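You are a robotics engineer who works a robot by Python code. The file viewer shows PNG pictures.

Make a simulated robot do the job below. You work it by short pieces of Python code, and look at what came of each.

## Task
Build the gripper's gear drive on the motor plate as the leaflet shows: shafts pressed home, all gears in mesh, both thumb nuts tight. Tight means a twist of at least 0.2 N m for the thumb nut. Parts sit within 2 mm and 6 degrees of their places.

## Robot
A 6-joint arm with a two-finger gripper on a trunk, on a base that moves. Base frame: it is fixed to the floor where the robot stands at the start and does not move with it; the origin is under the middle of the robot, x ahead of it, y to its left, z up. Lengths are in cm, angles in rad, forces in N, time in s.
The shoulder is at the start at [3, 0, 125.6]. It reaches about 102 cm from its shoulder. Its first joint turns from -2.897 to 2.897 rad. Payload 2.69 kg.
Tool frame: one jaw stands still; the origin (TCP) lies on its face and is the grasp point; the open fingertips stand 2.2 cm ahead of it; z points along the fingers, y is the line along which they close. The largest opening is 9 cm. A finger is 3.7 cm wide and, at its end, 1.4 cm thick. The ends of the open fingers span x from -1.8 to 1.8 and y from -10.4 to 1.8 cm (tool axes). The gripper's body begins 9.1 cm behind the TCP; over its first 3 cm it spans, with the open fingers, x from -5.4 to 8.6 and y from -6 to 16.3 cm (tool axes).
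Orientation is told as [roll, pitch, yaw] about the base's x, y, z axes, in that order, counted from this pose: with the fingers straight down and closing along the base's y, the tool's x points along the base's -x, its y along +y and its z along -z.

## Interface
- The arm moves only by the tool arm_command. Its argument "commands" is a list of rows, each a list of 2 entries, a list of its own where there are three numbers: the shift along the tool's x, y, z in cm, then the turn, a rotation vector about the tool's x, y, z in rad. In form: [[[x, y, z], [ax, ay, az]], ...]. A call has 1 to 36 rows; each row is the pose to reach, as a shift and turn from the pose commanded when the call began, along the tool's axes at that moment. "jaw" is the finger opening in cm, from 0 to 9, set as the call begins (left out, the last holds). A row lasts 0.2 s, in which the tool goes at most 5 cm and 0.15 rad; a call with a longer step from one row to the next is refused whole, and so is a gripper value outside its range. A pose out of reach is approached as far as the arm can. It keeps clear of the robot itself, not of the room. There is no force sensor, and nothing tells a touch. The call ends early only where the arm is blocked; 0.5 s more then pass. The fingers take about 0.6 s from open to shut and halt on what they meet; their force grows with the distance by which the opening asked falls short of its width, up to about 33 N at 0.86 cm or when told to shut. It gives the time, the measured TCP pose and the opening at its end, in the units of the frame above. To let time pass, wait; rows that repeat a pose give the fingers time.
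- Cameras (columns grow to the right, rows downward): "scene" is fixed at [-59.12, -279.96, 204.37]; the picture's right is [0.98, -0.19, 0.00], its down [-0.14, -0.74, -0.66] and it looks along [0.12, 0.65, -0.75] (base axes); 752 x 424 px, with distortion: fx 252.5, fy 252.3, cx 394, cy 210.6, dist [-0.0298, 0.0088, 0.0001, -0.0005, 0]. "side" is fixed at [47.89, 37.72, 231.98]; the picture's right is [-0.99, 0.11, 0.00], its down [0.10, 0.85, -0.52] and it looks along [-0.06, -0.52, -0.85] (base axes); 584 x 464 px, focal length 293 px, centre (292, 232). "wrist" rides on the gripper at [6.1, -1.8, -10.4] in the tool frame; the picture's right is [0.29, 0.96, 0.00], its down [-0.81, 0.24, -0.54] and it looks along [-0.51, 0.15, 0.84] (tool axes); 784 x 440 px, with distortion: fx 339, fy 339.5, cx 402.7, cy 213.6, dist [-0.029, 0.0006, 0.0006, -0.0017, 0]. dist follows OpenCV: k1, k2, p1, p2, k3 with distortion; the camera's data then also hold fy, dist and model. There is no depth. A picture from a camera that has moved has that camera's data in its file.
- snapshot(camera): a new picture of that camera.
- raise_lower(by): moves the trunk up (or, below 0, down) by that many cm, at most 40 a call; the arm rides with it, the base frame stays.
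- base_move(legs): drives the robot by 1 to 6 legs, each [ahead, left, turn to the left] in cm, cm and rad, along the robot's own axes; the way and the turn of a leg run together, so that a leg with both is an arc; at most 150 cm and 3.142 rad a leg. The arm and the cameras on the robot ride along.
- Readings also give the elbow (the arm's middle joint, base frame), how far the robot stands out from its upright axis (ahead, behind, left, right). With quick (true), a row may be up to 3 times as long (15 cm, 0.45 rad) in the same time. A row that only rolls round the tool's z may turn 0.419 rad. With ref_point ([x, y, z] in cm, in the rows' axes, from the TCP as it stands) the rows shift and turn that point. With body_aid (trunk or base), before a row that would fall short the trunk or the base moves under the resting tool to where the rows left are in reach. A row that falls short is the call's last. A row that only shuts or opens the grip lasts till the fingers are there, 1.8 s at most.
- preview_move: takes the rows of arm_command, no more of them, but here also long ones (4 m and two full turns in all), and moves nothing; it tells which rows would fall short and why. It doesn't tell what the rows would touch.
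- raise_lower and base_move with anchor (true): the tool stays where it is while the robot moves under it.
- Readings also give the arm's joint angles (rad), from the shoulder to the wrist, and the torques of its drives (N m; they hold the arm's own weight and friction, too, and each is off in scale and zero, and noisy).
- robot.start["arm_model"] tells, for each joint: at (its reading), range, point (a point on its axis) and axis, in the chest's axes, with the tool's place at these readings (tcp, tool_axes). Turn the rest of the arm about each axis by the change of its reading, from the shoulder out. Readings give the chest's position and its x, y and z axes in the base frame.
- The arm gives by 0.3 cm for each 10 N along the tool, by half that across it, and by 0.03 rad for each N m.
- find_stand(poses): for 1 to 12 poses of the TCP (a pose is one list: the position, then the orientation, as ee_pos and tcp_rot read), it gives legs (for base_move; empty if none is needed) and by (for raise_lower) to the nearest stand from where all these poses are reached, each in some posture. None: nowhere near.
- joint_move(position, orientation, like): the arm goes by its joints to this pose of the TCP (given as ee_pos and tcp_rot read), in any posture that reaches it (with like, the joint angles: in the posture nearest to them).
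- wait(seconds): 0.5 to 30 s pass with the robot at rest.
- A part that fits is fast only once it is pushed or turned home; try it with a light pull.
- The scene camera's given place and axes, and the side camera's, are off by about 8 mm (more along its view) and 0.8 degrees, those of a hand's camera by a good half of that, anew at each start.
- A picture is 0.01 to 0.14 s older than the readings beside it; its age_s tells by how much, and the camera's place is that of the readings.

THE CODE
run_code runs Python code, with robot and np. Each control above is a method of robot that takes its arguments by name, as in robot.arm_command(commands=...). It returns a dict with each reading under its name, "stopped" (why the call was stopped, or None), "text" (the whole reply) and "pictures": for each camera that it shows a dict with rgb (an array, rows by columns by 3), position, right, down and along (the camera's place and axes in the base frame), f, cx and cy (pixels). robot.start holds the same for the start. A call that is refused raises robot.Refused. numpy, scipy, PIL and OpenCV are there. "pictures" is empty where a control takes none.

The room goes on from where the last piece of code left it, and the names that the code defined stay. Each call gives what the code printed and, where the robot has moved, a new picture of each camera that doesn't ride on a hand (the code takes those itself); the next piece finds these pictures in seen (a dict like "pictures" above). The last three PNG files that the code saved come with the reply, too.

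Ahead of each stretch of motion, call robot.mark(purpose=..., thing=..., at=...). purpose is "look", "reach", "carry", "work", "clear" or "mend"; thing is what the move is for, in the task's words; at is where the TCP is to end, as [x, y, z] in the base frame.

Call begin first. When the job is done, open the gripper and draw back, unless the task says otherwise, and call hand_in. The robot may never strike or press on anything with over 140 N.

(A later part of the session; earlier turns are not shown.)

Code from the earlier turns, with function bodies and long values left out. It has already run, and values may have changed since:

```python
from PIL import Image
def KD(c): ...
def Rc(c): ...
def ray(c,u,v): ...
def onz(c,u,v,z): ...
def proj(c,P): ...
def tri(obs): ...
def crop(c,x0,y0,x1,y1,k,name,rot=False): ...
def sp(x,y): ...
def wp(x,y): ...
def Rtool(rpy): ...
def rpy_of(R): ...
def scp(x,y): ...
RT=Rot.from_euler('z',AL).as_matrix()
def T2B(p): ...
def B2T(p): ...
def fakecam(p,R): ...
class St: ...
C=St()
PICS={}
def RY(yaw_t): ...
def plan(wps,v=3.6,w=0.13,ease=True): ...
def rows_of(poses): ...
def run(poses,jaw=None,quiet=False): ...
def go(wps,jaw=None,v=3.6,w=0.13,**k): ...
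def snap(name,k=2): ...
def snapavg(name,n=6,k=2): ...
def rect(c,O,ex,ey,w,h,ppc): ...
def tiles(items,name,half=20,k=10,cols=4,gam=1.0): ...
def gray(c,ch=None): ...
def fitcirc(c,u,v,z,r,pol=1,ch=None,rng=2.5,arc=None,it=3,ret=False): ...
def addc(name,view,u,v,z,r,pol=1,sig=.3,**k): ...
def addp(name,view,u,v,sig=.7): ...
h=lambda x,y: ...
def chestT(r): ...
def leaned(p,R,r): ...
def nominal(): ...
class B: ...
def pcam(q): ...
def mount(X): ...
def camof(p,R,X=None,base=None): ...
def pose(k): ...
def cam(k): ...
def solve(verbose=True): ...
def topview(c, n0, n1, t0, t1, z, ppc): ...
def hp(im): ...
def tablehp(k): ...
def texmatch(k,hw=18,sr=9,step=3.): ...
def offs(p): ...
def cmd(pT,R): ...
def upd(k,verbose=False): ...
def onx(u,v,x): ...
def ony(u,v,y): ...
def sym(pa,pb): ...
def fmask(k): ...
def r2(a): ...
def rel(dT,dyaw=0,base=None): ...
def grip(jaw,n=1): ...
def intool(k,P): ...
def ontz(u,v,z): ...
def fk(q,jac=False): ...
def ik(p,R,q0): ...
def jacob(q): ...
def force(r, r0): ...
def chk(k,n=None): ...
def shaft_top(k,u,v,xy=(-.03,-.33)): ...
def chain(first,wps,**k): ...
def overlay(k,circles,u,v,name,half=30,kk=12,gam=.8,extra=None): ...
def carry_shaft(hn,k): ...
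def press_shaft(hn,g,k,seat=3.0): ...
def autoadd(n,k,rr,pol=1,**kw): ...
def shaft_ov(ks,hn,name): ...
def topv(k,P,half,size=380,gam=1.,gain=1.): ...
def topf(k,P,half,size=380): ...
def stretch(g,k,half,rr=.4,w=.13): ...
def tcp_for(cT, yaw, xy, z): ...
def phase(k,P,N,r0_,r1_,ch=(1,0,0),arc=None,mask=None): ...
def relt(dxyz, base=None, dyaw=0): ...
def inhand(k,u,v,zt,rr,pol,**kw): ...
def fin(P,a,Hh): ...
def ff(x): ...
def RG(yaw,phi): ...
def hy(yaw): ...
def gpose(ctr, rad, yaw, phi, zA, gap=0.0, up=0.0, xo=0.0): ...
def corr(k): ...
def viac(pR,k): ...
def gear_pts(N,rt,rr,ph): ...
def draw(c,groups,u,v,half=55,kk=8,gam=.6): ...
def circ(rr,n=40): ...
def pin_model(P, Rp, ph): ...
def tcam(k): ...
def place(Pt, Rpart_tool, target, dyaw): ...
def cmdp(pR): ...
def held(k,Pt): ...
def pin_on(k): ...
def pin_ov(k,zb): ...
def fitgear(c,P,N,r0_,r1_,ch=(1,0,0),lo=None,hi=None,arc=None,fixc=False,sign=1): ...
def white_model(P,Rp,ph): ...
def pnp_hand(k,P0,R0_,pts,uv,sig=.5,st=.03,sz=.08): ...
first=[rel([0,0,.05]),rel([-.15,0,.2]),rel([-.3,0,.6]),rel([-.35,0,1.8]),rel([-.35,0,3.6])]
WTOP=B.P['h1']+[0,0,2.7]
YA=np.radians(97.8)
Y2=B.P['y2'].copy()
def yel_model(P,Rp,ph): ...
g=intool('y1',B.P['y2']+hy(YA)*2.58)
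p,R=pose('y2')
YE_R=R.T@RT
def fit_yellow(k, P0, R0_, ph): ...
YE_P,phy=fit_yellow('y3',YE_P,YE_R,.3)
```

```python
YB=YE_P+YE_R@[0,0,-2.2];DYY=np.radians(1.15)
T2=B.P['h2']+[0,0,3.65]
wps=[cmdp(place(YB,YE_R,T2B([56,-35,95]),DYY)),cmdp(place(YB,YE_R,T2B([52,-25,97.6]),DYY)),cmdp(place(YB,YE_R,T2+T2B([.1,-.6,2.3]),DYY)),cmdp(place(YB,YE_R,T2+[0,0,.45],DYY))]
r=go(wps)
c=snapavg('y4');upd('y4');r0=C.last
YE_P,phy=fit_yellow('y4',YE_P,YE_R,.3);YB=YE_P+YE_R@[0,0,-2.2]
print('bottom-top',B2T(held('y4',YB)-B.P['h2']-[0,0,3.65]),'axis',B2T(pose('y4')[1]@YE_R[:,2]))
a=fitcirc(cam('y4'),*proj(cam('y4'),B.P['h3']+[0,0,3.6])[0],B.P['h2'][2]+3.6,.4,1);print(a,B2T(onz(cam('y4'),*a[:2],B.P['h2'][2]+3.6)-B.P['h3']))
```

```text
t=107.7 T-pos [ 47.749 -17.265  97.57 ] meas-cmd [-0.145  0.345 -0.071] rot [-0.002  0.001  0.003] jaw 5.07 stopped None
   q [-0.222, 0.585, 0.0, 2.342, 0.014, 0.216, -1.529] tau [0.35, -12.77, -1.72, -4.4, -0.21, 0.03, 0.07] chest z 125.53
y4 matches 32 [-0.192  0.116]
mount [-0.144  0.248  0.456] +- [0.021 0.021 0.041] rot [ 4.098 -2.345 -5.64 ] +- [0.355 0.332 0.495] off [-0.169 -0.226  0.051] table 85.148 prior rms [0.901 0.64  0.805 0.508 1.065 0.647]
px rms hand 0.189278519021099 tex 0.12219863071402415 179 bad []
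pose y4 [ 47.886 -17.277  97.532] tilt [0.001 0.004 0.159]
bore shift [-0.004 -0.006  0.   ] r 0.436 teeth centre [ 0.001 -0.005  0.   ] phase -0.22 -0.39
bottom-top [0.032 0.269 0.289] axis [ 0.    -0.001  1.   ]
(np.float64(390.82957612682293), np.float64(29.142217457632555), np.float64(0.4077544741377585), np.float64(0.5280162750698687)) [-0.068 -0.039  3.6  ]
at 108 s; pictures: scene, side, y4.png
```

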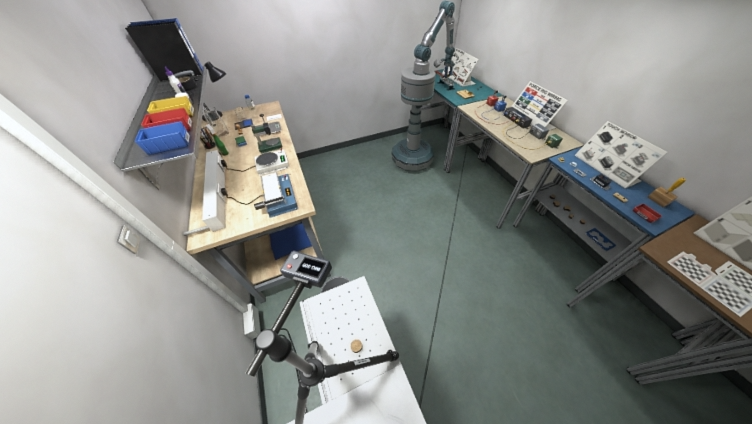

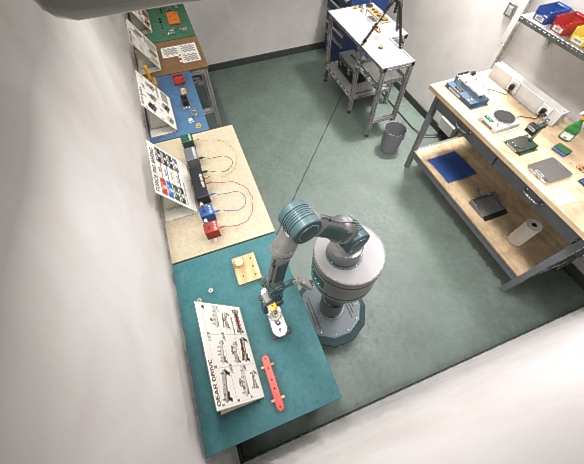

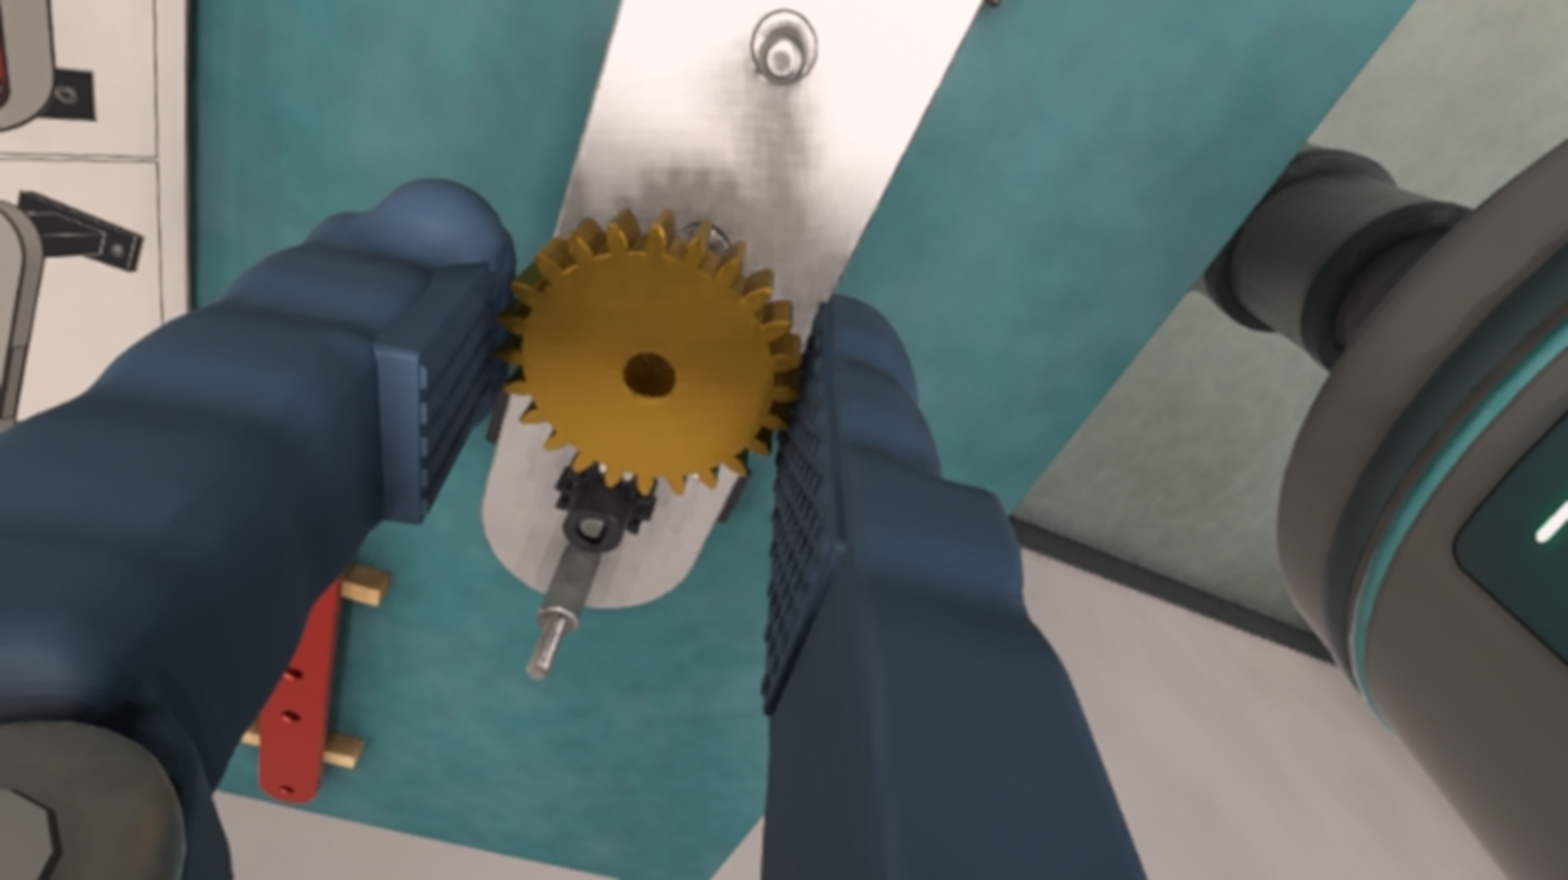

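```python
def align_and_start(Pt,target,kbase,down,tol=.09):
    for i in range(3):
        e=B2T(held(kbase,Pt)-target)
        if np.hypot(*e[:2])<tol: break
        run([rel([-e[0]*.9,-e[1]*.85,0])]);kbase=kbase+'a';snapavg(kbase,k=0);upd(kbase);print('err',B2T(held(kbase,Pt)-target))
    e=B2T(held(kbase,Pt)-target);r0=C.last;b=(C.p,C.R)
    n=int(np.ceil((e[2]+down)/.3))
    r=run([rel([-e[0]*.7,-e[1]*.7,-(e[2]+down)*(i+1)/n],base=b) for i in range(n)]);F=force(r,r0);print('F',F);return F,r0
F,r0=align_and_start(YB,B.P['h2']+[0,0,3.65],'y4',.45)
if F[2]<4:
    b=(C.p,C.R);r=run([rel([0,0,z],base=b) for z in (-.5,-1.1,-1.55)]);print('F',force(r,r0))
c=chk('y5');print('bottom-plate',B2T(held('y5',YB)-B.P['h2']))
Image.fromarray(draw(cam('y5'),yel_model(held('y5',YE_P),pose('y5')[1]@YE_R,phy)+white_model(B.P['h1']+[0,0,2.7],RT,12.9)[1:2],320,205,half=95,kk=6,gam=.7)).save('a.png')
```

```text
t=109.0 T-pos [ 47.7   -17.758  97.6  ] meas-cmd [-0.166  0.082 -0.041] rot [-0.002  0.001  0.003] jaw 5.07 stopped None
   q [-0.211, 0.585, 0.0, 2.346, 0.019, 0.213, -1.545] tau [-0.54, -12.46, -1.2, -4.55, -0.03, 0.0, -0.14] chest z 125.53
y4a matches 41 [-0.071  0.063]
mount [-0.146  0.246  0.458] +- [0.021 0.021 0.041] rot [ 4.15  -2.375 -5.592] +- [0.354 0.331 0.491] off [-0.165 -0.228  0.048] table 85.146 prior rms [0.906 0.642 0.832 0.515 1.065 0.663]
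px rms hand 0.18890371657862234 tex 0.12127453521782172 187 bad []
pose y4a [ 47.83  -17.702  97.563] tilt [0.003 0.005 0.161]
err [-0.027 -0.146  0.318]
t=109.7 T-pos [ 47.753 -17.586  97.73 ] meas-cmd [-0.138  0.13   0.089] rot [-0.002  0.001  0.003] jaw 5.07 stopped None
   q [-0.215, 0.581, 0.0, 2.346, 0.016, 0.215, -1.538] tau [-0.37, -12.88, -1.73, -4.81, -0.05, 0.19, -0.05] chest z 125.53
y4aa matches 39 [-0.024  0.108]
mount [-0.146  0.245  0.457] +- [0.021 0.021 0.04 ] rot [ 4.16  -2.398 -5.602] +- [0.353 0.33  0.488] off [-0.164 -0.229  0.048] table 85.146 prior rms [0.902 0.639 0.838 0.514 1.055 0.671]
px rms hand 0.18907531678689699 tex 0.11962431077438396 187 bad []
pose y4aa [ 47.78  -17.585  97.65 ] tilt [0.003 0.004 0.16 ]
err [-0.075 -0.031  0.407]
t=110.5 T-pos [ 47.77 -17.6   96.7 ] meas-cmd [-0.173  0.093 -0.084] rot [-0.002  0.001  0.003] jaw 5.07 stopped None
   q [-0.215, 0.607, 0.0, 2.342, 0.017, 0.192, -1.539] tau [-0.36, -12.87, -1.5, -4.25, 0.02, 0.08, -0.06] chest z 125.53
F [0.308 0.025 0.337]
t=111.5 T-pos [ 47.777 -17.571  95.32 ] meas-cmd [-0.166  0.122  0.086] rot [-0.002  0.001  0.003] jaw 5.07 stopped None
   q [-0.213, 0.648, 0.0, 2.335, 0.023, 0.159, -1.545] tau [0.27, -13.02, -1.39, -4.51, -0.01, 0.02, -0.11] chest z 125.53
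F [-0.335  1.591  0.042]
y5 matches 29 [-0.103  0.126]
mount [-0.147  0.245  0.457] +- [0.021 0.021 0.04 ] rot [ 4.18  -2.409 -5.582] +- [0.352 0.33  0.487] off [-0.163 -0.229  0.048] table 85.147 prior rms [0.899 0.638 0.839 0.511 1.047 0.666]
px rms hand 0.18888332942979355 tex 0.11955542256194462 187 bad []
pose y5 [ 47.855 -17.595  95.295] tilt [0.002 0.004 0.161]
bottom-plate [-0.004 -0.038  1.7  ]
at 111 s; pictures: scene, side, a.png
```

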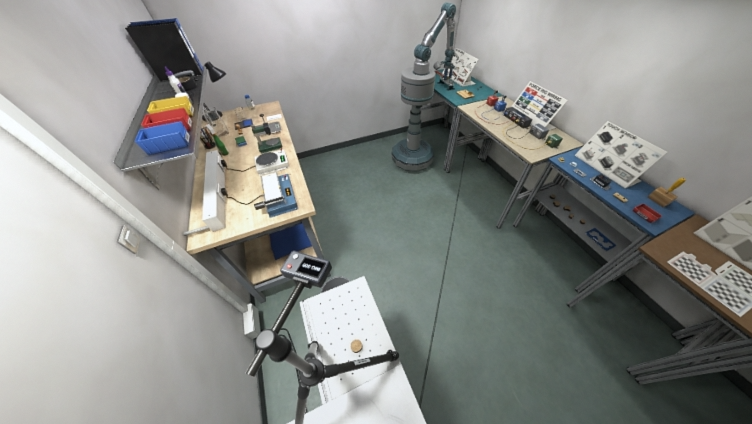

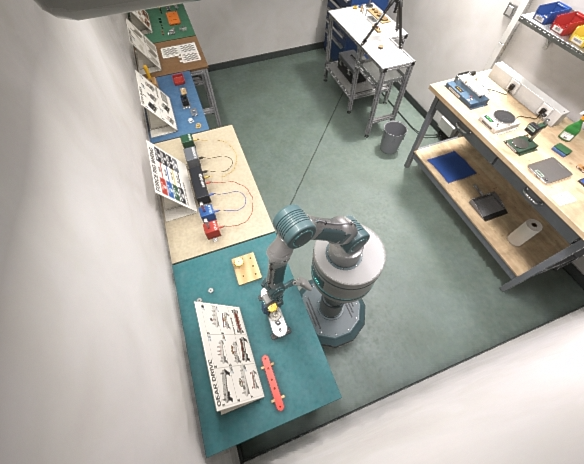

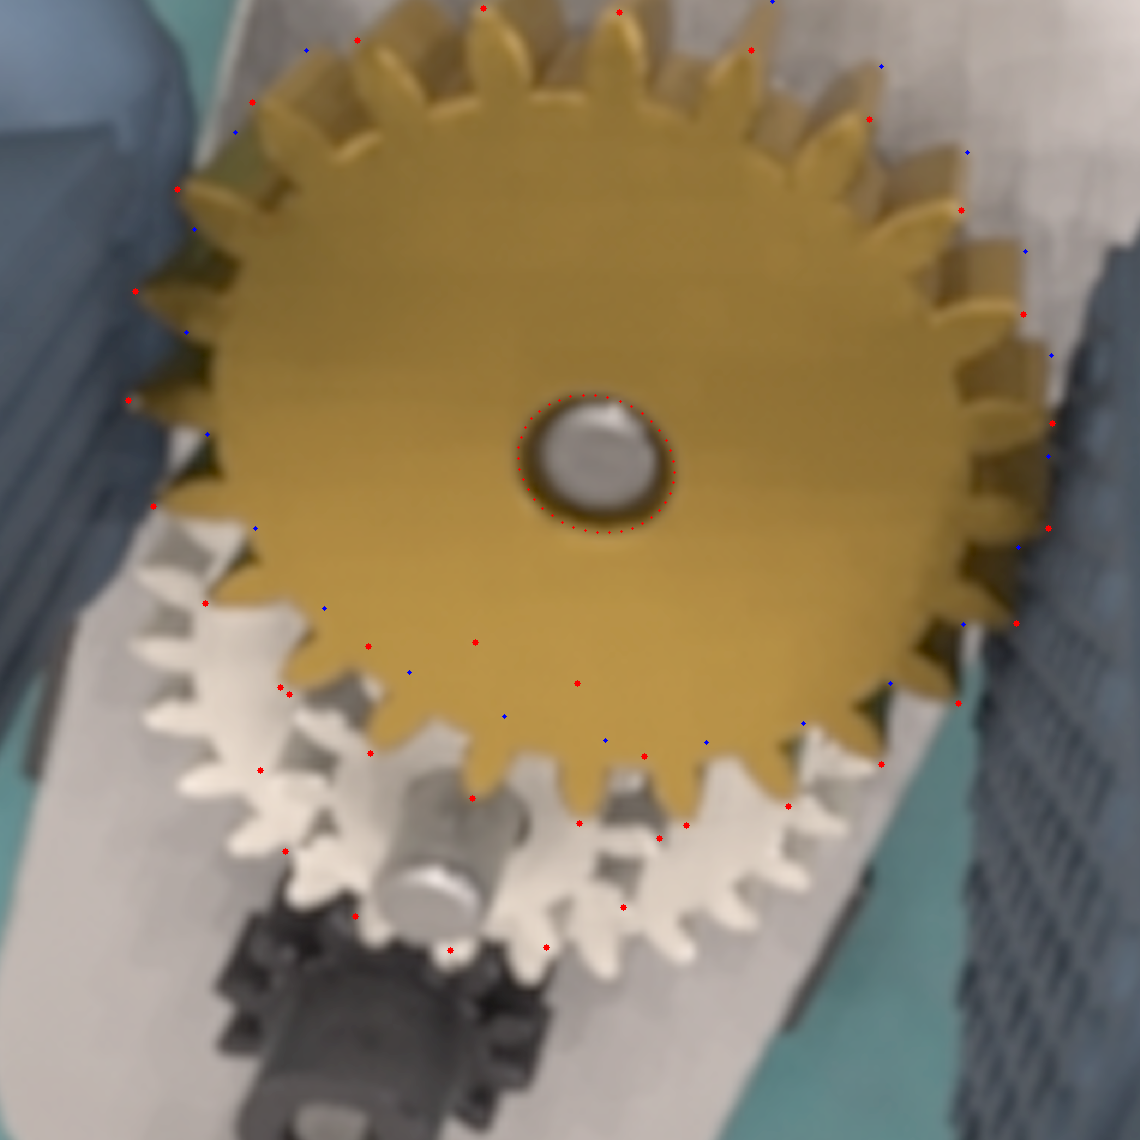

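```python
robot.mark(purpose="work",thing="yellow gear (into mesh)",at=(C.p+[0,0,-1.15]).tolist())
def mesh_down(D,first=.5):
    r0=C.last;b=(C.p,C.R)
    r=run([rel([0,0,z],base=b) for z in (-first/2,-first)]);F=force(r,r0);print('F',F)
    if F[2]<4.5:
        r=run([rel([0,0,z],base=b) for z in (-first-(D-first)/2,-D,-D-.15)]);print('F',force(r,r0))
mesh_down(1.17)
c=chk('y6');print('bottom-plate',B2T(held('y6',YB)-B.P['h2']),'give',pose('y6')[0][2]-C.p[2])
Image.fromarray(draw(cam('y6'),yel_model(held('y6',YE_P),pose('y6')[1]@YE_R,phy),320,205,half=95,kk=6,gam=.9)).save('a.png')
```

```text
t=112.1 T-pos [ 47.724 -17.537  94.88 ] meas-cmd [-0.22   0.156  0.146] rot [-0.001 -0.001  0.003] jaw 5.07 stopped None
   q [-0.213, 0.661, 0.0, 2.334, 0.026, 0.145, -1.548] tau [0.13, -13.24, -1.4, -3.73, -0.05, 0.39, -0.04] chest z 125.53
F [ 1.601  0.005 -1.864]
t=112.9 T-pos [ 47.867 -17.624  94.05 ] meas-cmd [-0.076  0.069  0.136] rot [-0.001 -0.001  0.003] jaw 5.07 stopped None
   q [-0.213, 0.682, 0.0, 2.33, 0.028, 0.129, -1.552] tau [-0.77, -12.24, -1.49, -3.41, 0.07, 0.34, -0.1] chest z 125.53
F [ 2.05  -2.389  0.954]
y6 matches 28 [-0.042  0.026]
mount [-0.147  0.244  0.456] +- [0.021 0.021 0.04 ] rot [ 4.179 -2.386 -5.583] +- [0.351 0.329 0.485] off [-0.163 -0.229  0.047] table 85.147 prior rms [0.892 0.64  0.836 0.517 1.038 0.659]
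px rms hand 0.18887423652681562 tex 0.1190396905938087 187 bad []
pose y6 [ 47.836 -17.604  94.05 ] tilt [0.003 0.003 0.16 ]
bottom-plate [-0.021 -0.045  0.458] give 0.1360464684787246
at 113 s; pictures: scene, side, a.png
```

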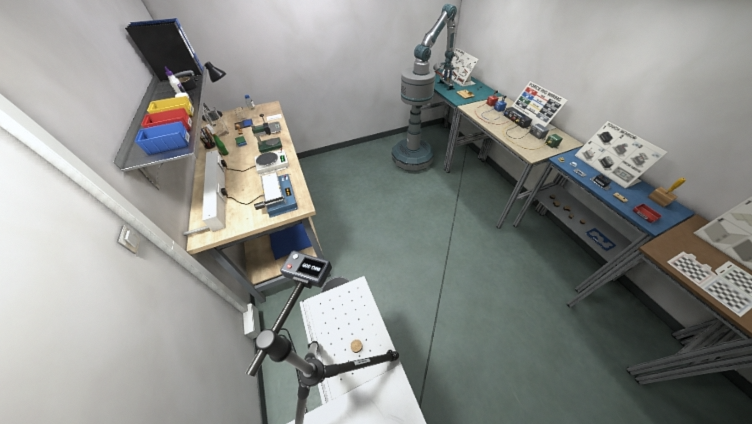

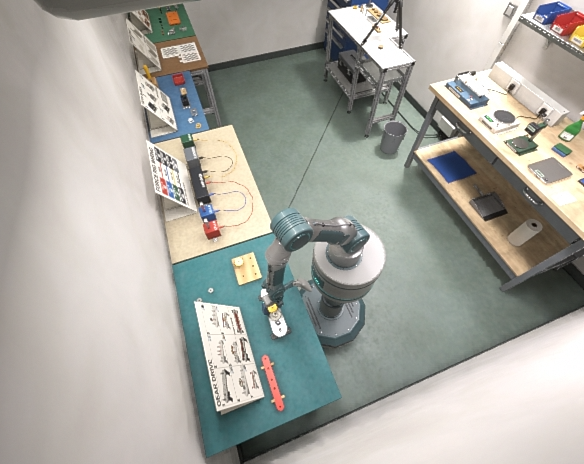

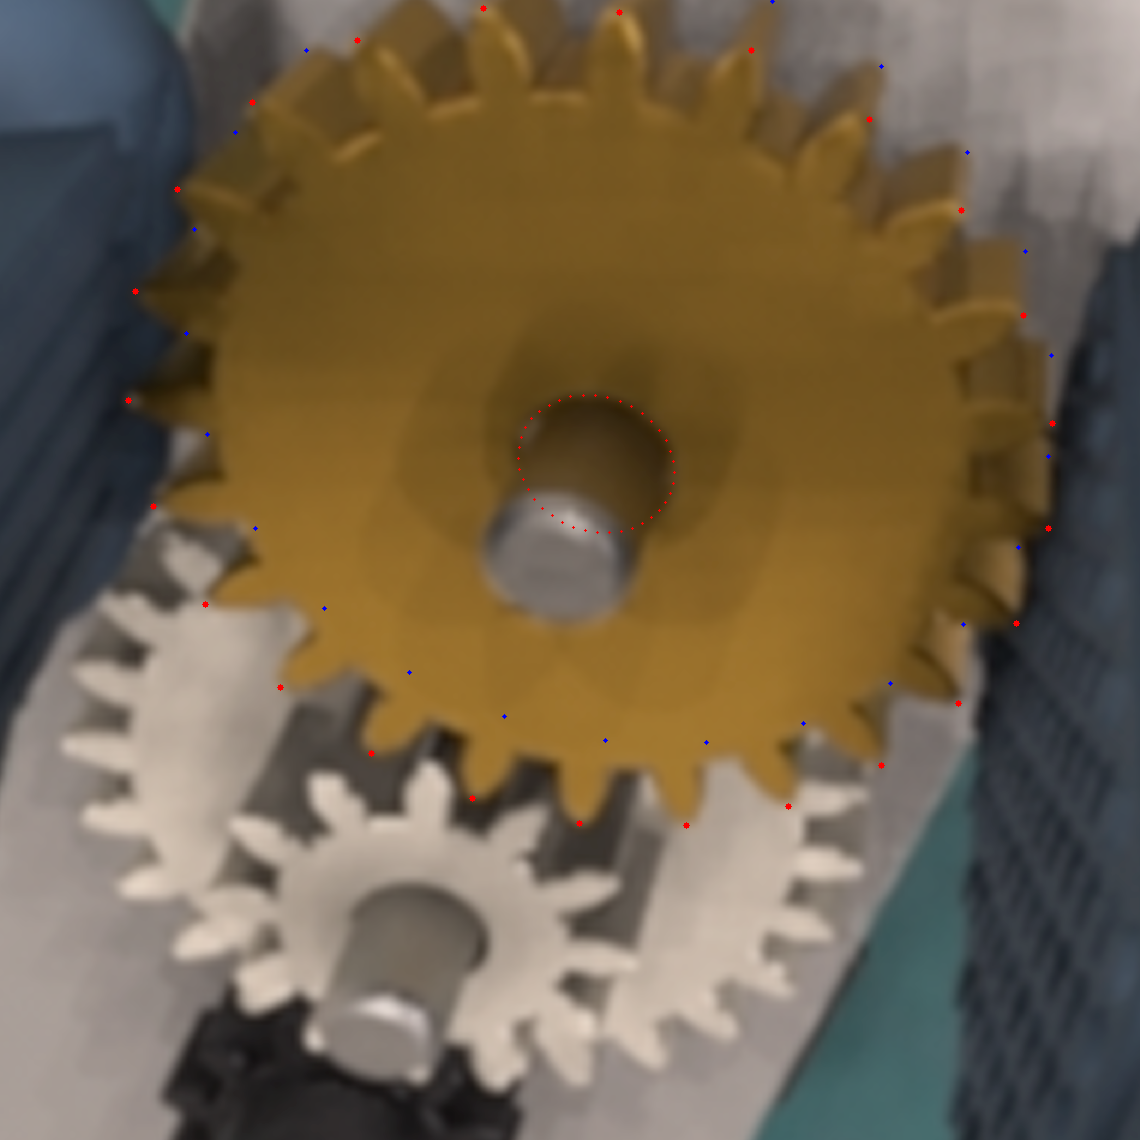

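```python
robot.mark(purpose="clear",thing="yellow gear",at=(C.p+T2B([-.4,0,5])).tolist())
r=run([relt([0,0,0]),relt([0,.15,-.05]),relt([0,.35,-.4]),relt([0,.4,-1.8]),relt([0,.4,-3.6]),relt([0,.4,-4.8])],jaw=6.3)
c=snapavg('y7');upd('y7')
for k in ['y7']:
    for z in (2.55,2.7):
        P,ph=fitgear(cam(k),B.P['h2']+[0,0,z],24,2.25,2.5,ch=(1,.5,-.5));print(z,B2T(P-B.P['h2']),ph)
Image.fromarray(topv('y7',B.P['h2']+T2B([0,2.5,2.65]),6,1100)).save('a.png')
```

```text
t=115.0 T-pos [ 47.525 -17.591  98.65 ] meas-cmd [-0.023  0.164 -0.064] rot [-0.001 -0.001  0.003] jaw 6.27 stopped None
   q [-0.215, 0.55, 0.0, 2.358, 0.014, 0.232, -1.534] tau [-0.27, -11.79, -1.42, -4.89, -0.02, 0.01, -0.09] chest z 125.53
y7 matches 39 [-0.075  0.081]
mount [-0.147  0.243  0.457] +- [0.021 0.021 0.04 ] rot [ 4.182 -2.411 -5.556] +- [0.351 0.328 0.483] off [-0.159 -0.23   0.045] table 85.145 prior rms [0.888 0.637 0.841 0.515 1.034 0.669]
px rms hand 0.1887943537629402 tex 0.11778858199687647 187 bad []
pose y7 [ 47.494 -17.599  98.698] tilt [0.002 0.002 0.16 ]
2.55 [-0.017  0.027  2.55 ] 1.4951563748321406
2.7 [-0.019 -0.032  2.7  ] 1.4965583886440579
at 115 s; pictures: scene, side, y7.png, a.png
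```

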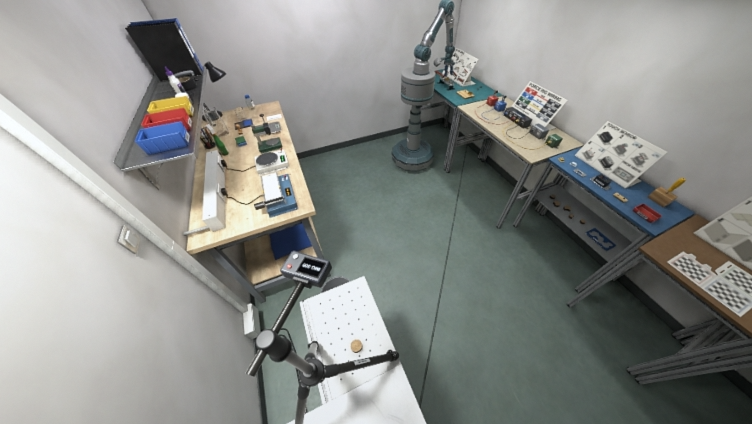

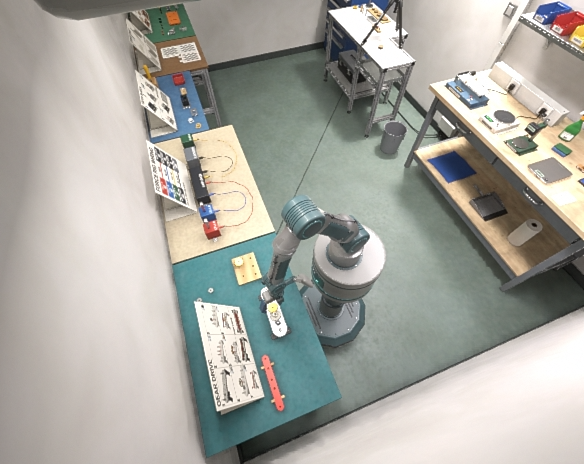

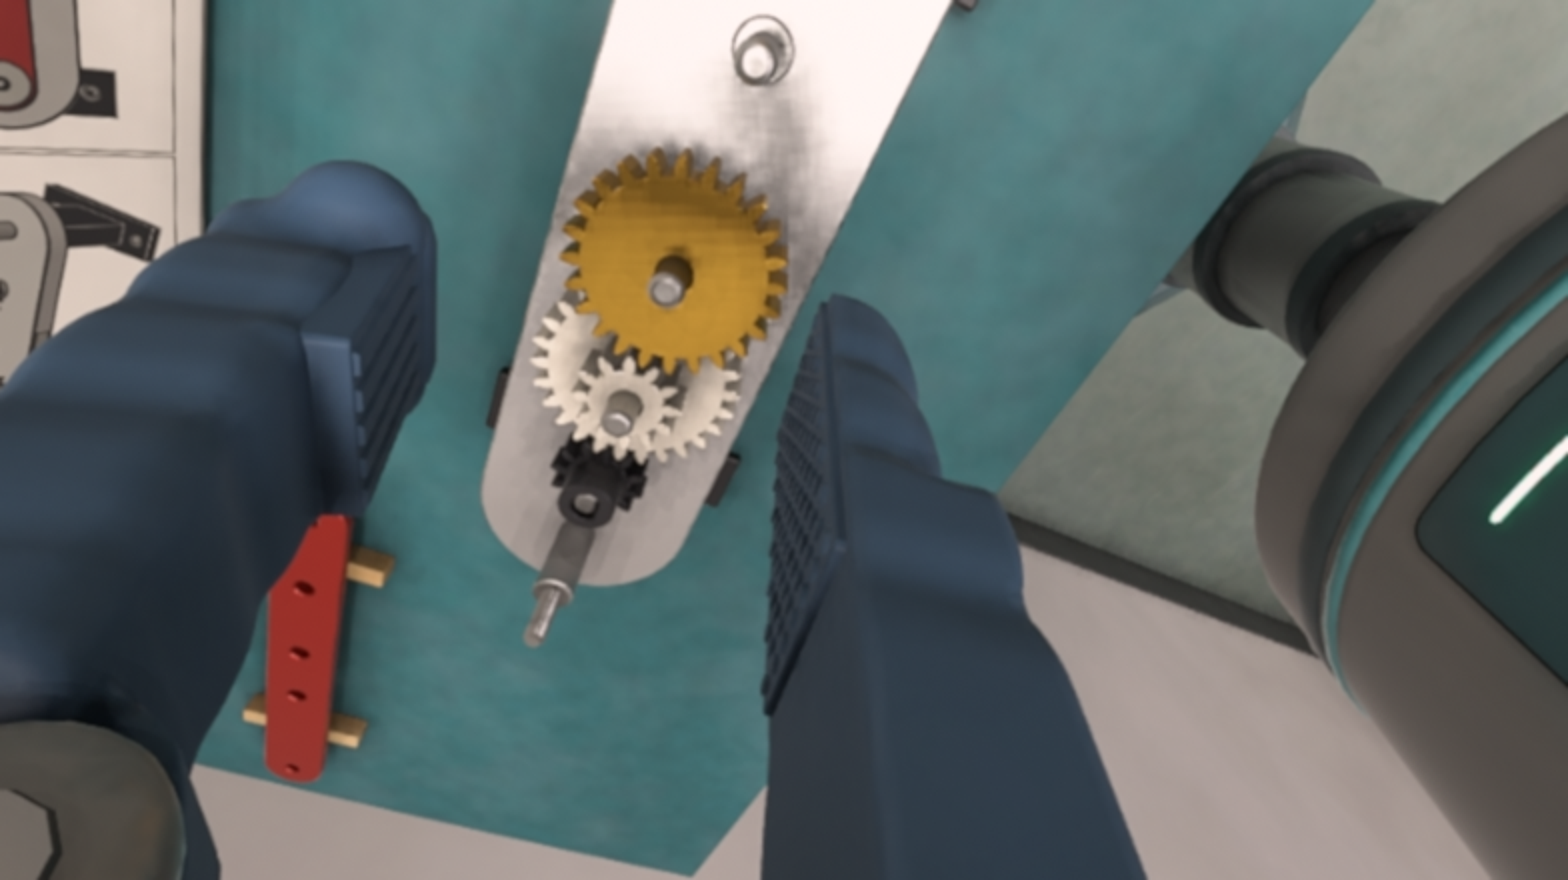

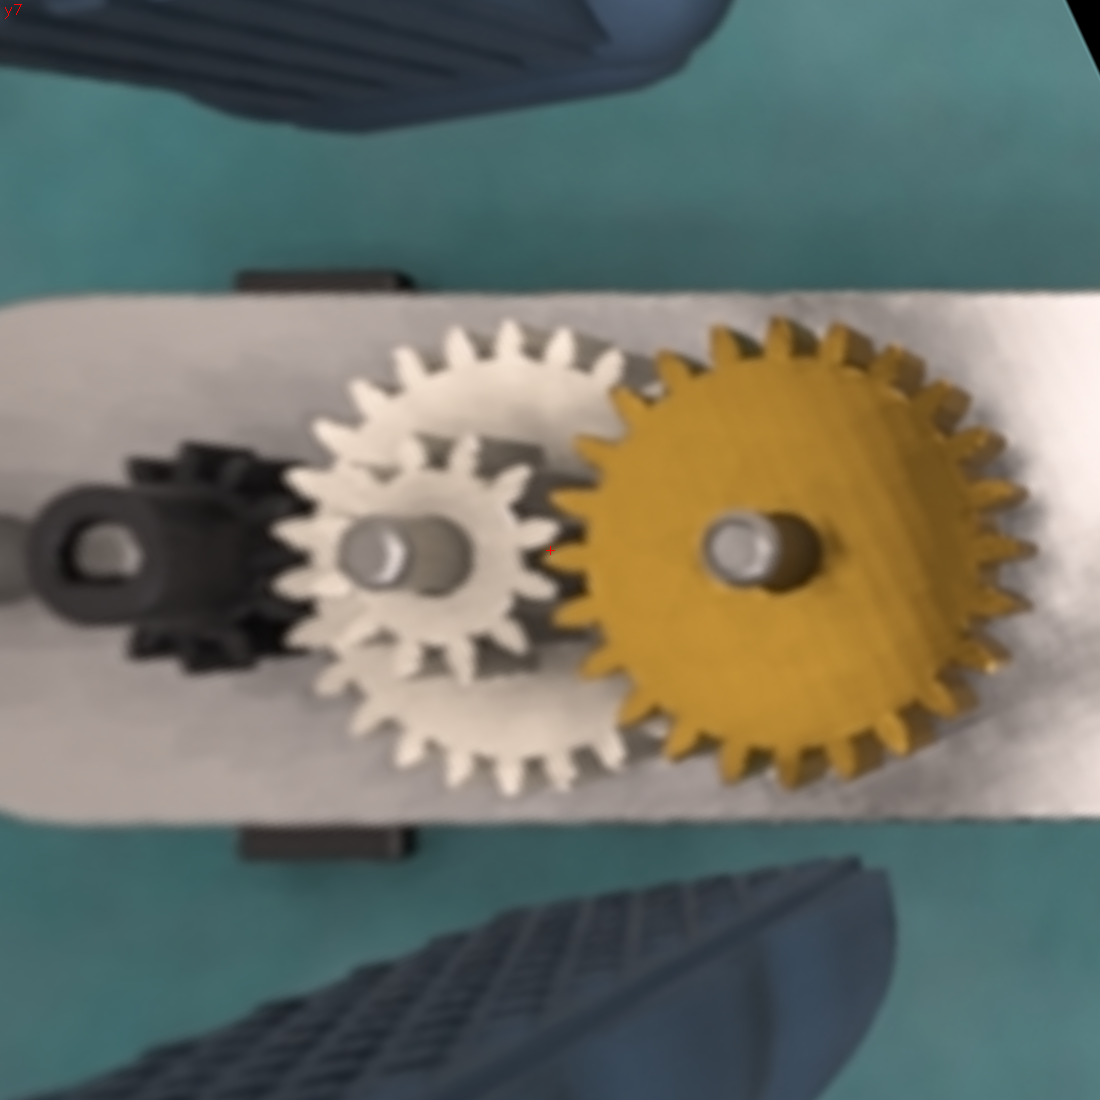

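```python
YA=np.radians(82.8);Y1=B.P['y1'].copy()
robot.mark(purpose="reach",thing="yellow gear",at=gpose(Y1,2.58,YA,0,.3)[0].tolist())
r=go([cmd([49,-23,99.6],RY(np.radians(96))),cmd([53.5,-36,98.3],RY(np.radians(88))),cmdp(gpose(Y1,2.58,YA,0,.3,.5,4.6)),cmdp(gpose(Y1,2.58,YA,0,.3,.45,2.0)),cmdp(gpose(Y1,2.58,YA,0,.3,.3,0.05))],v=3.3)
c=snapavg('y8',k=0);upd('y8');L=autoadd('y1','y8',.44);solve(False)
g=intool('y8',B.P['y1']+hy(YA)*2.58);print('edge in tool',g)
Image.fromarray(draw(cam('y8'),yel_model(B.P['y1'],RT,.3),320,180,half=95,kk=5,gam=1.)).save('a.png')
```

```text
t=118.6 T-pos [ 56.555 -48.139  89.29 ] meas-cmd [-0.2    0.096  0.185] rot [-0.001 -0.001  0.001] jaw 6.27 stopped None
   q [0.456, 0.909, 0.0, 1.895, 0.009, 0.328, -1.916] tau [0.05, -17.03, -1.58, -5.04, -0.08, 0.14, -0.04] chest z 125.64
y8 matches 36 [-0.099  0.088]
mount [-0.145  0.249  0.455] +- [0.021 0.021 0.04 ] rot [ 4.096 -2.441 -5.522] +- [0.344 0.323 0.476] off [-0.165 -0.228  0.046] table 85.145 prior rms [0.888 0.634 0.852 0.511 1.04  0.672]
px rms hand 0.18878566358821883 tex 0.11787049190269272 188 bad []
pose y8 [ 56.669 -48.156  89.295] tilt [ 0.001 -0.003 -0.125]
y1 y8 [317.131 181.495   0.468   0.106]
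mount [-0.145  0.249  0.454] +- [0.021 0.021 0.04 ] rot [ 4.083 -2.437 -5.524] +- [0.343 0.323 0.476] off [-0.165 -0.228  0.046] table 85.146 prior rms [0.887 0.634 0.852 0.512 1.041 0.673]
px rms hand 0.1884777899974205 tex 0.1176141910783457 188 bad []
edge in tool [ 0.059 -0.26   0.455]
at 119 s; pictures: scene, side, a.png
```

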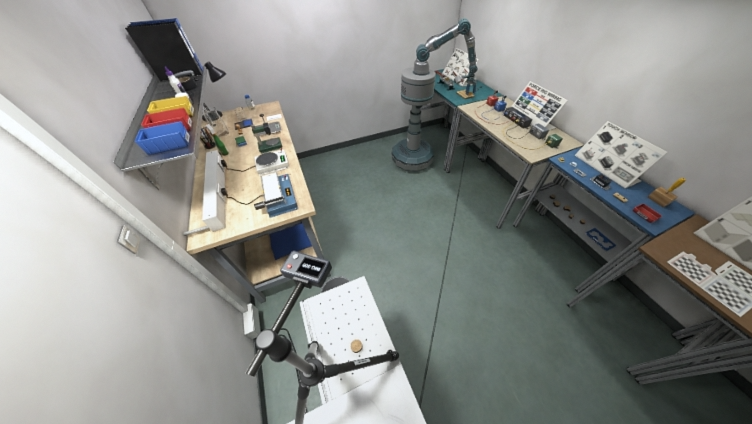

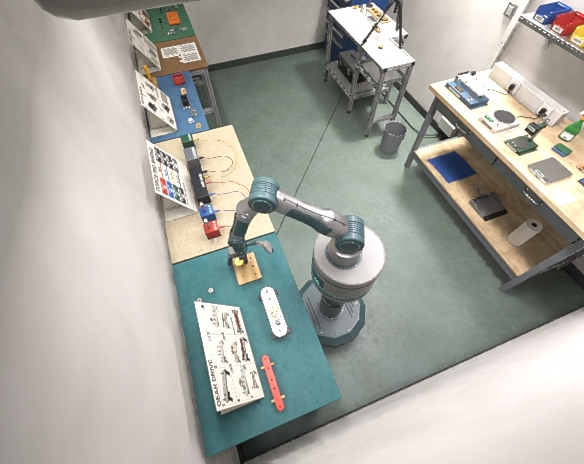

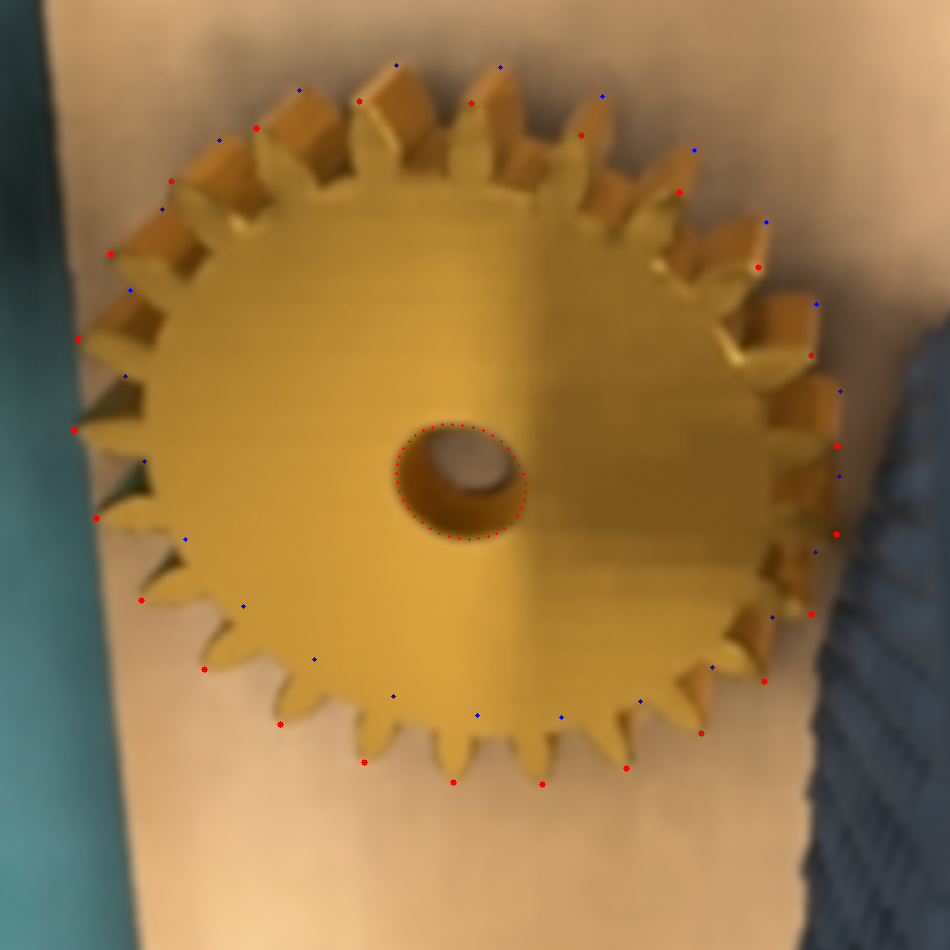

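```python
r=run([relt([g[0]*.6,g[1]+.03,.12])]);r=grip(4.5)
c=chk('y9')
p,R=pose('y9');YE_P=R.T@(B.P['y1']-p);YE_R=R.T@RT
YE_P,phy=fit_yellow('y9',YE_P,YE_R,.3);YB=YE_P+YE_R@[0,0,-2.17];DYY=np.radians(6.3-phy)
robot.mark(purpose="carry",thing="yellow gear",at=T2B([47.85,-22,94.1]).tolist())
T3=B.P['h3']+T2B([-.03,-.02,3.65])
ps=chain([rel([0,0,z]) for z in (.4,1.2,2.6,4.2)],[cmdp(place(YB,YE_R,T2B([56.5,-41,94.8]),DYY*.3)),cmdp(place(YB,YE_R,T2B([52.5,-29,97.7]),DYY*.8)),cmdp(place(YB,YE_R,T3+T2B([.1,-.5,2.4]),DYY)),cmdp(place(YB,YE_R,T3+T2B([0,-.08,.5]),DYY))],v=3.2)
r=run(ps)
c=snapavg('y10');upd('y10');r0=C.last
YE_P,phy=fit_yellow('y10',YE_P,YE_R,.3);YB=YE_P+YE_R@[0,0,-2.17]
Rw=RT.T@pose('y10')[1]@YE_R
print('bottom-top',B2T(held('y10',YB)-T3),'axis',Rw[:,2],'phase',phy+np.degrees(np.arctan2(Rw[1,0],Rw[0,0])))
```

```text
t=119.3 T-pos [ 56.803 -48.262  89.09 ] meas-cmd [-0.176  0.037  0.105] rot [ 0.001 -0.     0.004] jaw 6.27 stopped None
   q [0.456, 0.916, 0.0, 1.888, 0.009, 0.33, -1.915] tau [0.8, -16.79, -1.56, -5.67, 0.08, 0.18, -0.1] chest z 125.64
t=120.4 T-pos [ 56.887 -48.211  89.   ] meas-cmd [-0.092  0.089  0.015] rot [0.002 0.001 0.002] jaw 5.08 stopped None
   q [0.456, 0.918, 0.0, 1.883, 0.01, 0.337, -1.916] tau [0.17, -17.22, -1.52, -5.56, 0.08, 0.01, -0.09] chest z 125.64
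y9 matches 38 [-0.083  0.092]
mount [-0.147  0.249  0.456] +- [0.021 0.021 0.04 ] rot [ 4.08  -2.437 -5.569] +- [0.338 0.318 0.471] off [-0.166 -0.228  0.046] table 85.144 prior rms [0.879 0.631 0.853 0.513 1.032 0.666]
px rms hand 0.19018290480474676 tex 0.11738408724397686 191 bad [(('s2', 'p17'), array([1. , 0.4]))]
pose y9 [ 56.915 -48.212  89.056] tilt [ 0.003  0.    -0.124]
bore shift [-0.012  0.055 -0.   ] r 0.432 teeth centre [-0.017  0.011  0.   ] phase 0.17 0.14
t=124.6 T-pos [ 47.723 -22.191  97.6  ] meas-cmd [-0.111 -0.007 -0.002] rot [-0.002  0.002  0.003] jaw 5.08 stopped None
   q [-0.093, 0.576, 0.0, 2.363, 0.019, 0.202, -1.487] tau [0.47, -12.27, -1.42, -4.28, -0.05, -0.03, -0.08] chest z 125.58
y10 matches 23 [-0.255  0.174]
mount [-0.148  0.247  0.46 ] +- [0.02  0.021 0.04 ] rot [ 4.064 -2.401 -5.549] +- [0.337 0.317 0.469] off [-0.164 -0.232  0.045] table 85.139 prior rms [0.891 0.629 0.851 0.527 1.03  0.668]
px rms hand 0.19105081083335057 tex 0.11817800329667705 191 bad [(('s2', 'p17'), array([1. , 0.4]))]
pose y10 [ 47.901 -22.151  97.683] tilt [ 0.003  0.001 -0.016]
bore shift [-0.006 -0.002  0.   ] r 0.432 teeth centre [0.022 0.011 0.   ] phase -0.35 -1.08
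bottom-top [ 0.102 -0.16   0.547] axis [ 0.001 -0.     1.   ] phase 5.87553608112065
at 125 s; pictures: scene, side, y10.png
```

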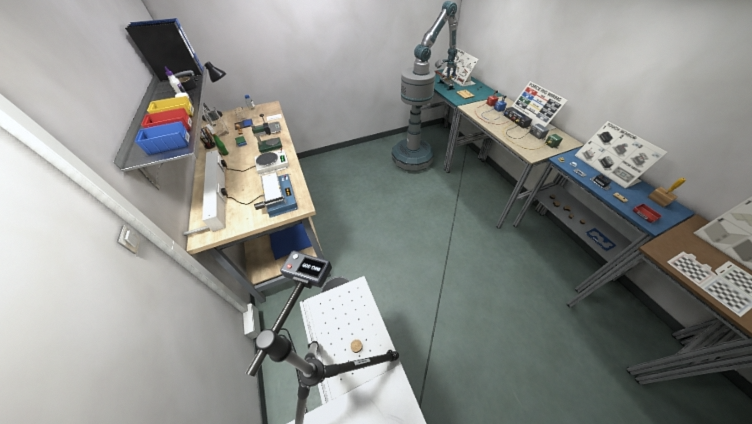

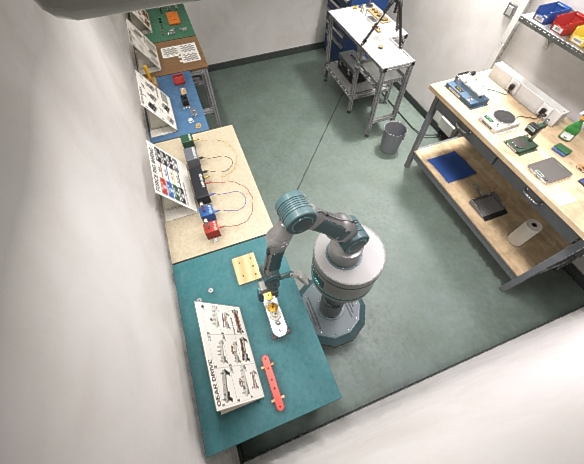

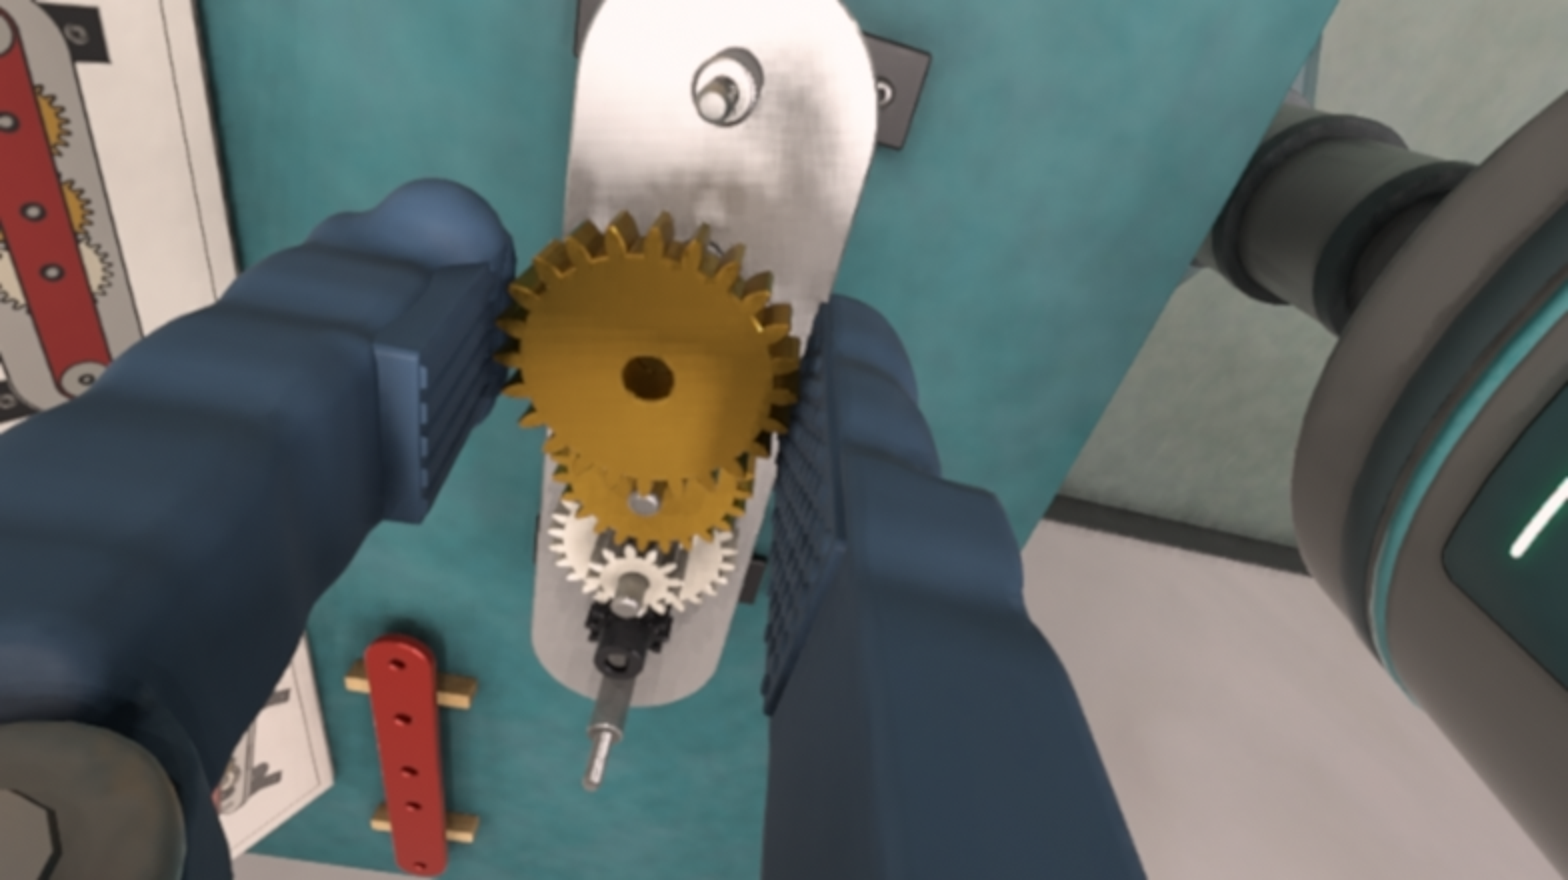

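```python
autoadd('pR','y10',.2,-1);addp('scFR','y10',440.7,46.3,.8);solve(False)
T3=B.P['h3']+T2B([-.03,-.02,3.65]);print(B2T(held('y10',YB)-T3))
F,r0=align_and_start(YB,T3,'y10',.45,tol=.1)
if F[2]<4:
    b=(C.p,C.R);r=run([rel([0,0,z],base=b) for z in (-.5,-1.1,-1.6)]);print('F',force(r,r0))
c=chk('y11');e=B2T(held('y11',YB)-B.P['h3']);print('bottom-plate',e)
Image.fromarray(draw(cam('y11'),yel_model(held('y11',YE_P),pose('y11')[1]@YE_R,.17)+yel_model(B.P['h2']+[0,0,2.62],RT,1.5)[1:2],320,225,half=95,kk=6,gam=.9)).save('a.png')
```

```text
pR y10 [356.009  52.511   0.208   0.097]
mount [-0.148  0.247  0.46 ] +- [0.02  0.021 0.04 ] rot [ 4.069 -2.409 -5.554] +- [0.337 0.317 0.469] off [-0.164 -0.232  0.045] table 85.139 prior rms [0.891 0.63  0.851 0.525 1.031 0.668]
px rms hand 0.1949109403682683 tex 0.11813514660666158 191 bad [(('s2', 'p17'), array([1. , 0.4]))]
[ 0.107 -0.168  0.548]
t=125.1 T-pos [ 47.666 -22.044  97.53 ] meas-cmd [-0.071 -0.002 -0.072] rot [-0.002  0.002  0.003] jaw 5.08 stopped None
   q [-0.096, 0.576, 0.0, 2.368, 0.017, 0.195, -1.48] tau [0.15, -12.93, -1.15, -4.68, 0.06, -0.01, -0.15] chest z 125.58
y10a matches 23 [-0.144  0.297]
mount [-0.148  0.246  0.458] +- [0.02  0.021 0.04 ] rot [ 4.06  -2.432 -5.58 ] +- [0.336 0.316 0.468] off [-0.165 -0.236  0.041] table 85.139 prior rms [0.887 0.629 0.856 0.522 1.033 0.668]
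px rms hand 0.19406204073409503 tex 0.11882644156085576 191 bad [(('s2', 'p17'), array([1. , 0.4]))]
pose y10a [ 47.689 -22.023  97.569] tilt [ 0.003  0.002 -0.016]
err [-0.11  -0.037  0.436]
t=125.7 T-pos [ 47.931 -22.057  97.62 ] meas-cmd [ 0.094 -0.047  0.018] rot [-0.002  0.002  0.003] jaw 5.08 stopped None
   q [-0.096, 0.576, 0.0, 2.365, 0.019, 0.201, -1.482] tau [0.34, -12.85, -1.54, -4.59, 0.0, 0.14, -0.12] chest z 125.58
y10aa matches 23 [-0.103  0.221]
mount [-0.148  0.246  0.458] +- [0.02  0.021 0.04 ] rot [ 4.062 -2.424 -5.599] +- [0.335 0.316 0.466] off [-0.164 -0.24   0.04 ] table 85.139 prior rms [0.889 0.625 0.85  0.521 1.031 0.668]
px rms hand 0.1946219605525927 tex 0.11939108800838483 191 bad [(('s2', 'p17'), array([1. , 0.4]))]
pose y10aa [ 47.832 -21.989  97.657] tilt [ 0.003  0.002 -0.016]
err [ 0.033 -0.002  0.524]
t=126.8 T-pos [ 47.647 -22.039  96.66 ] meas-cmd [-0.167 -0.03   0.032] rot [-0.004  0.004  0.001] jaw 5.08 stopped None
   q [-0.098, 0.602, 0.0, 2.365, 0.019, 0.173, -1.478] tau [-0.07, -12.49, -1.68, -4.17, 0.02, 0.23, -0.14] chest z 125.58
F [ 0.586 -1.032  0.691]
t=127.7 T-pos [ 47.751 -21.951  95.03 ] meas-cmd [-0.063  0.057  0.002] rot [-0.003  0.001  0.003] jaw 5.08 stopped None
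   q [-0.096, 0.648, 0.0, 2.358, 0.031, 0.131, -1.496] tau [0.65, -13.3, -1.52, -3.47, -0.07, 0.33, -0.02] chest z 125.58
F [ 1.527  1.063 -2.124]
y11 matches 23 [-0.142  0.24 ]
mount [-0.148  0.245  0.458] +- [0.02  0.021 0.04 ] rot [ 4.076 -2.427 -5.593] +- [0.335 0.315 0.466] off [-0.165 -0.24   0.04 ] table 85.138 prior rms [0.883 0.623 0.848 0.519 1.023 0.663]
px rms hand 0.19516971456597482 tex 0.11957898847543902 191 bad [(('s2', 'p17'), array([1. , 0.4]))]
pose y11 [ 47.791 -22.004  95.041] tilt [ 0.003  0.001 -0.014]
bottom-plate [-0.037 -0.031  1.559]
at 128 s; pictures: scene, side, a.png
```

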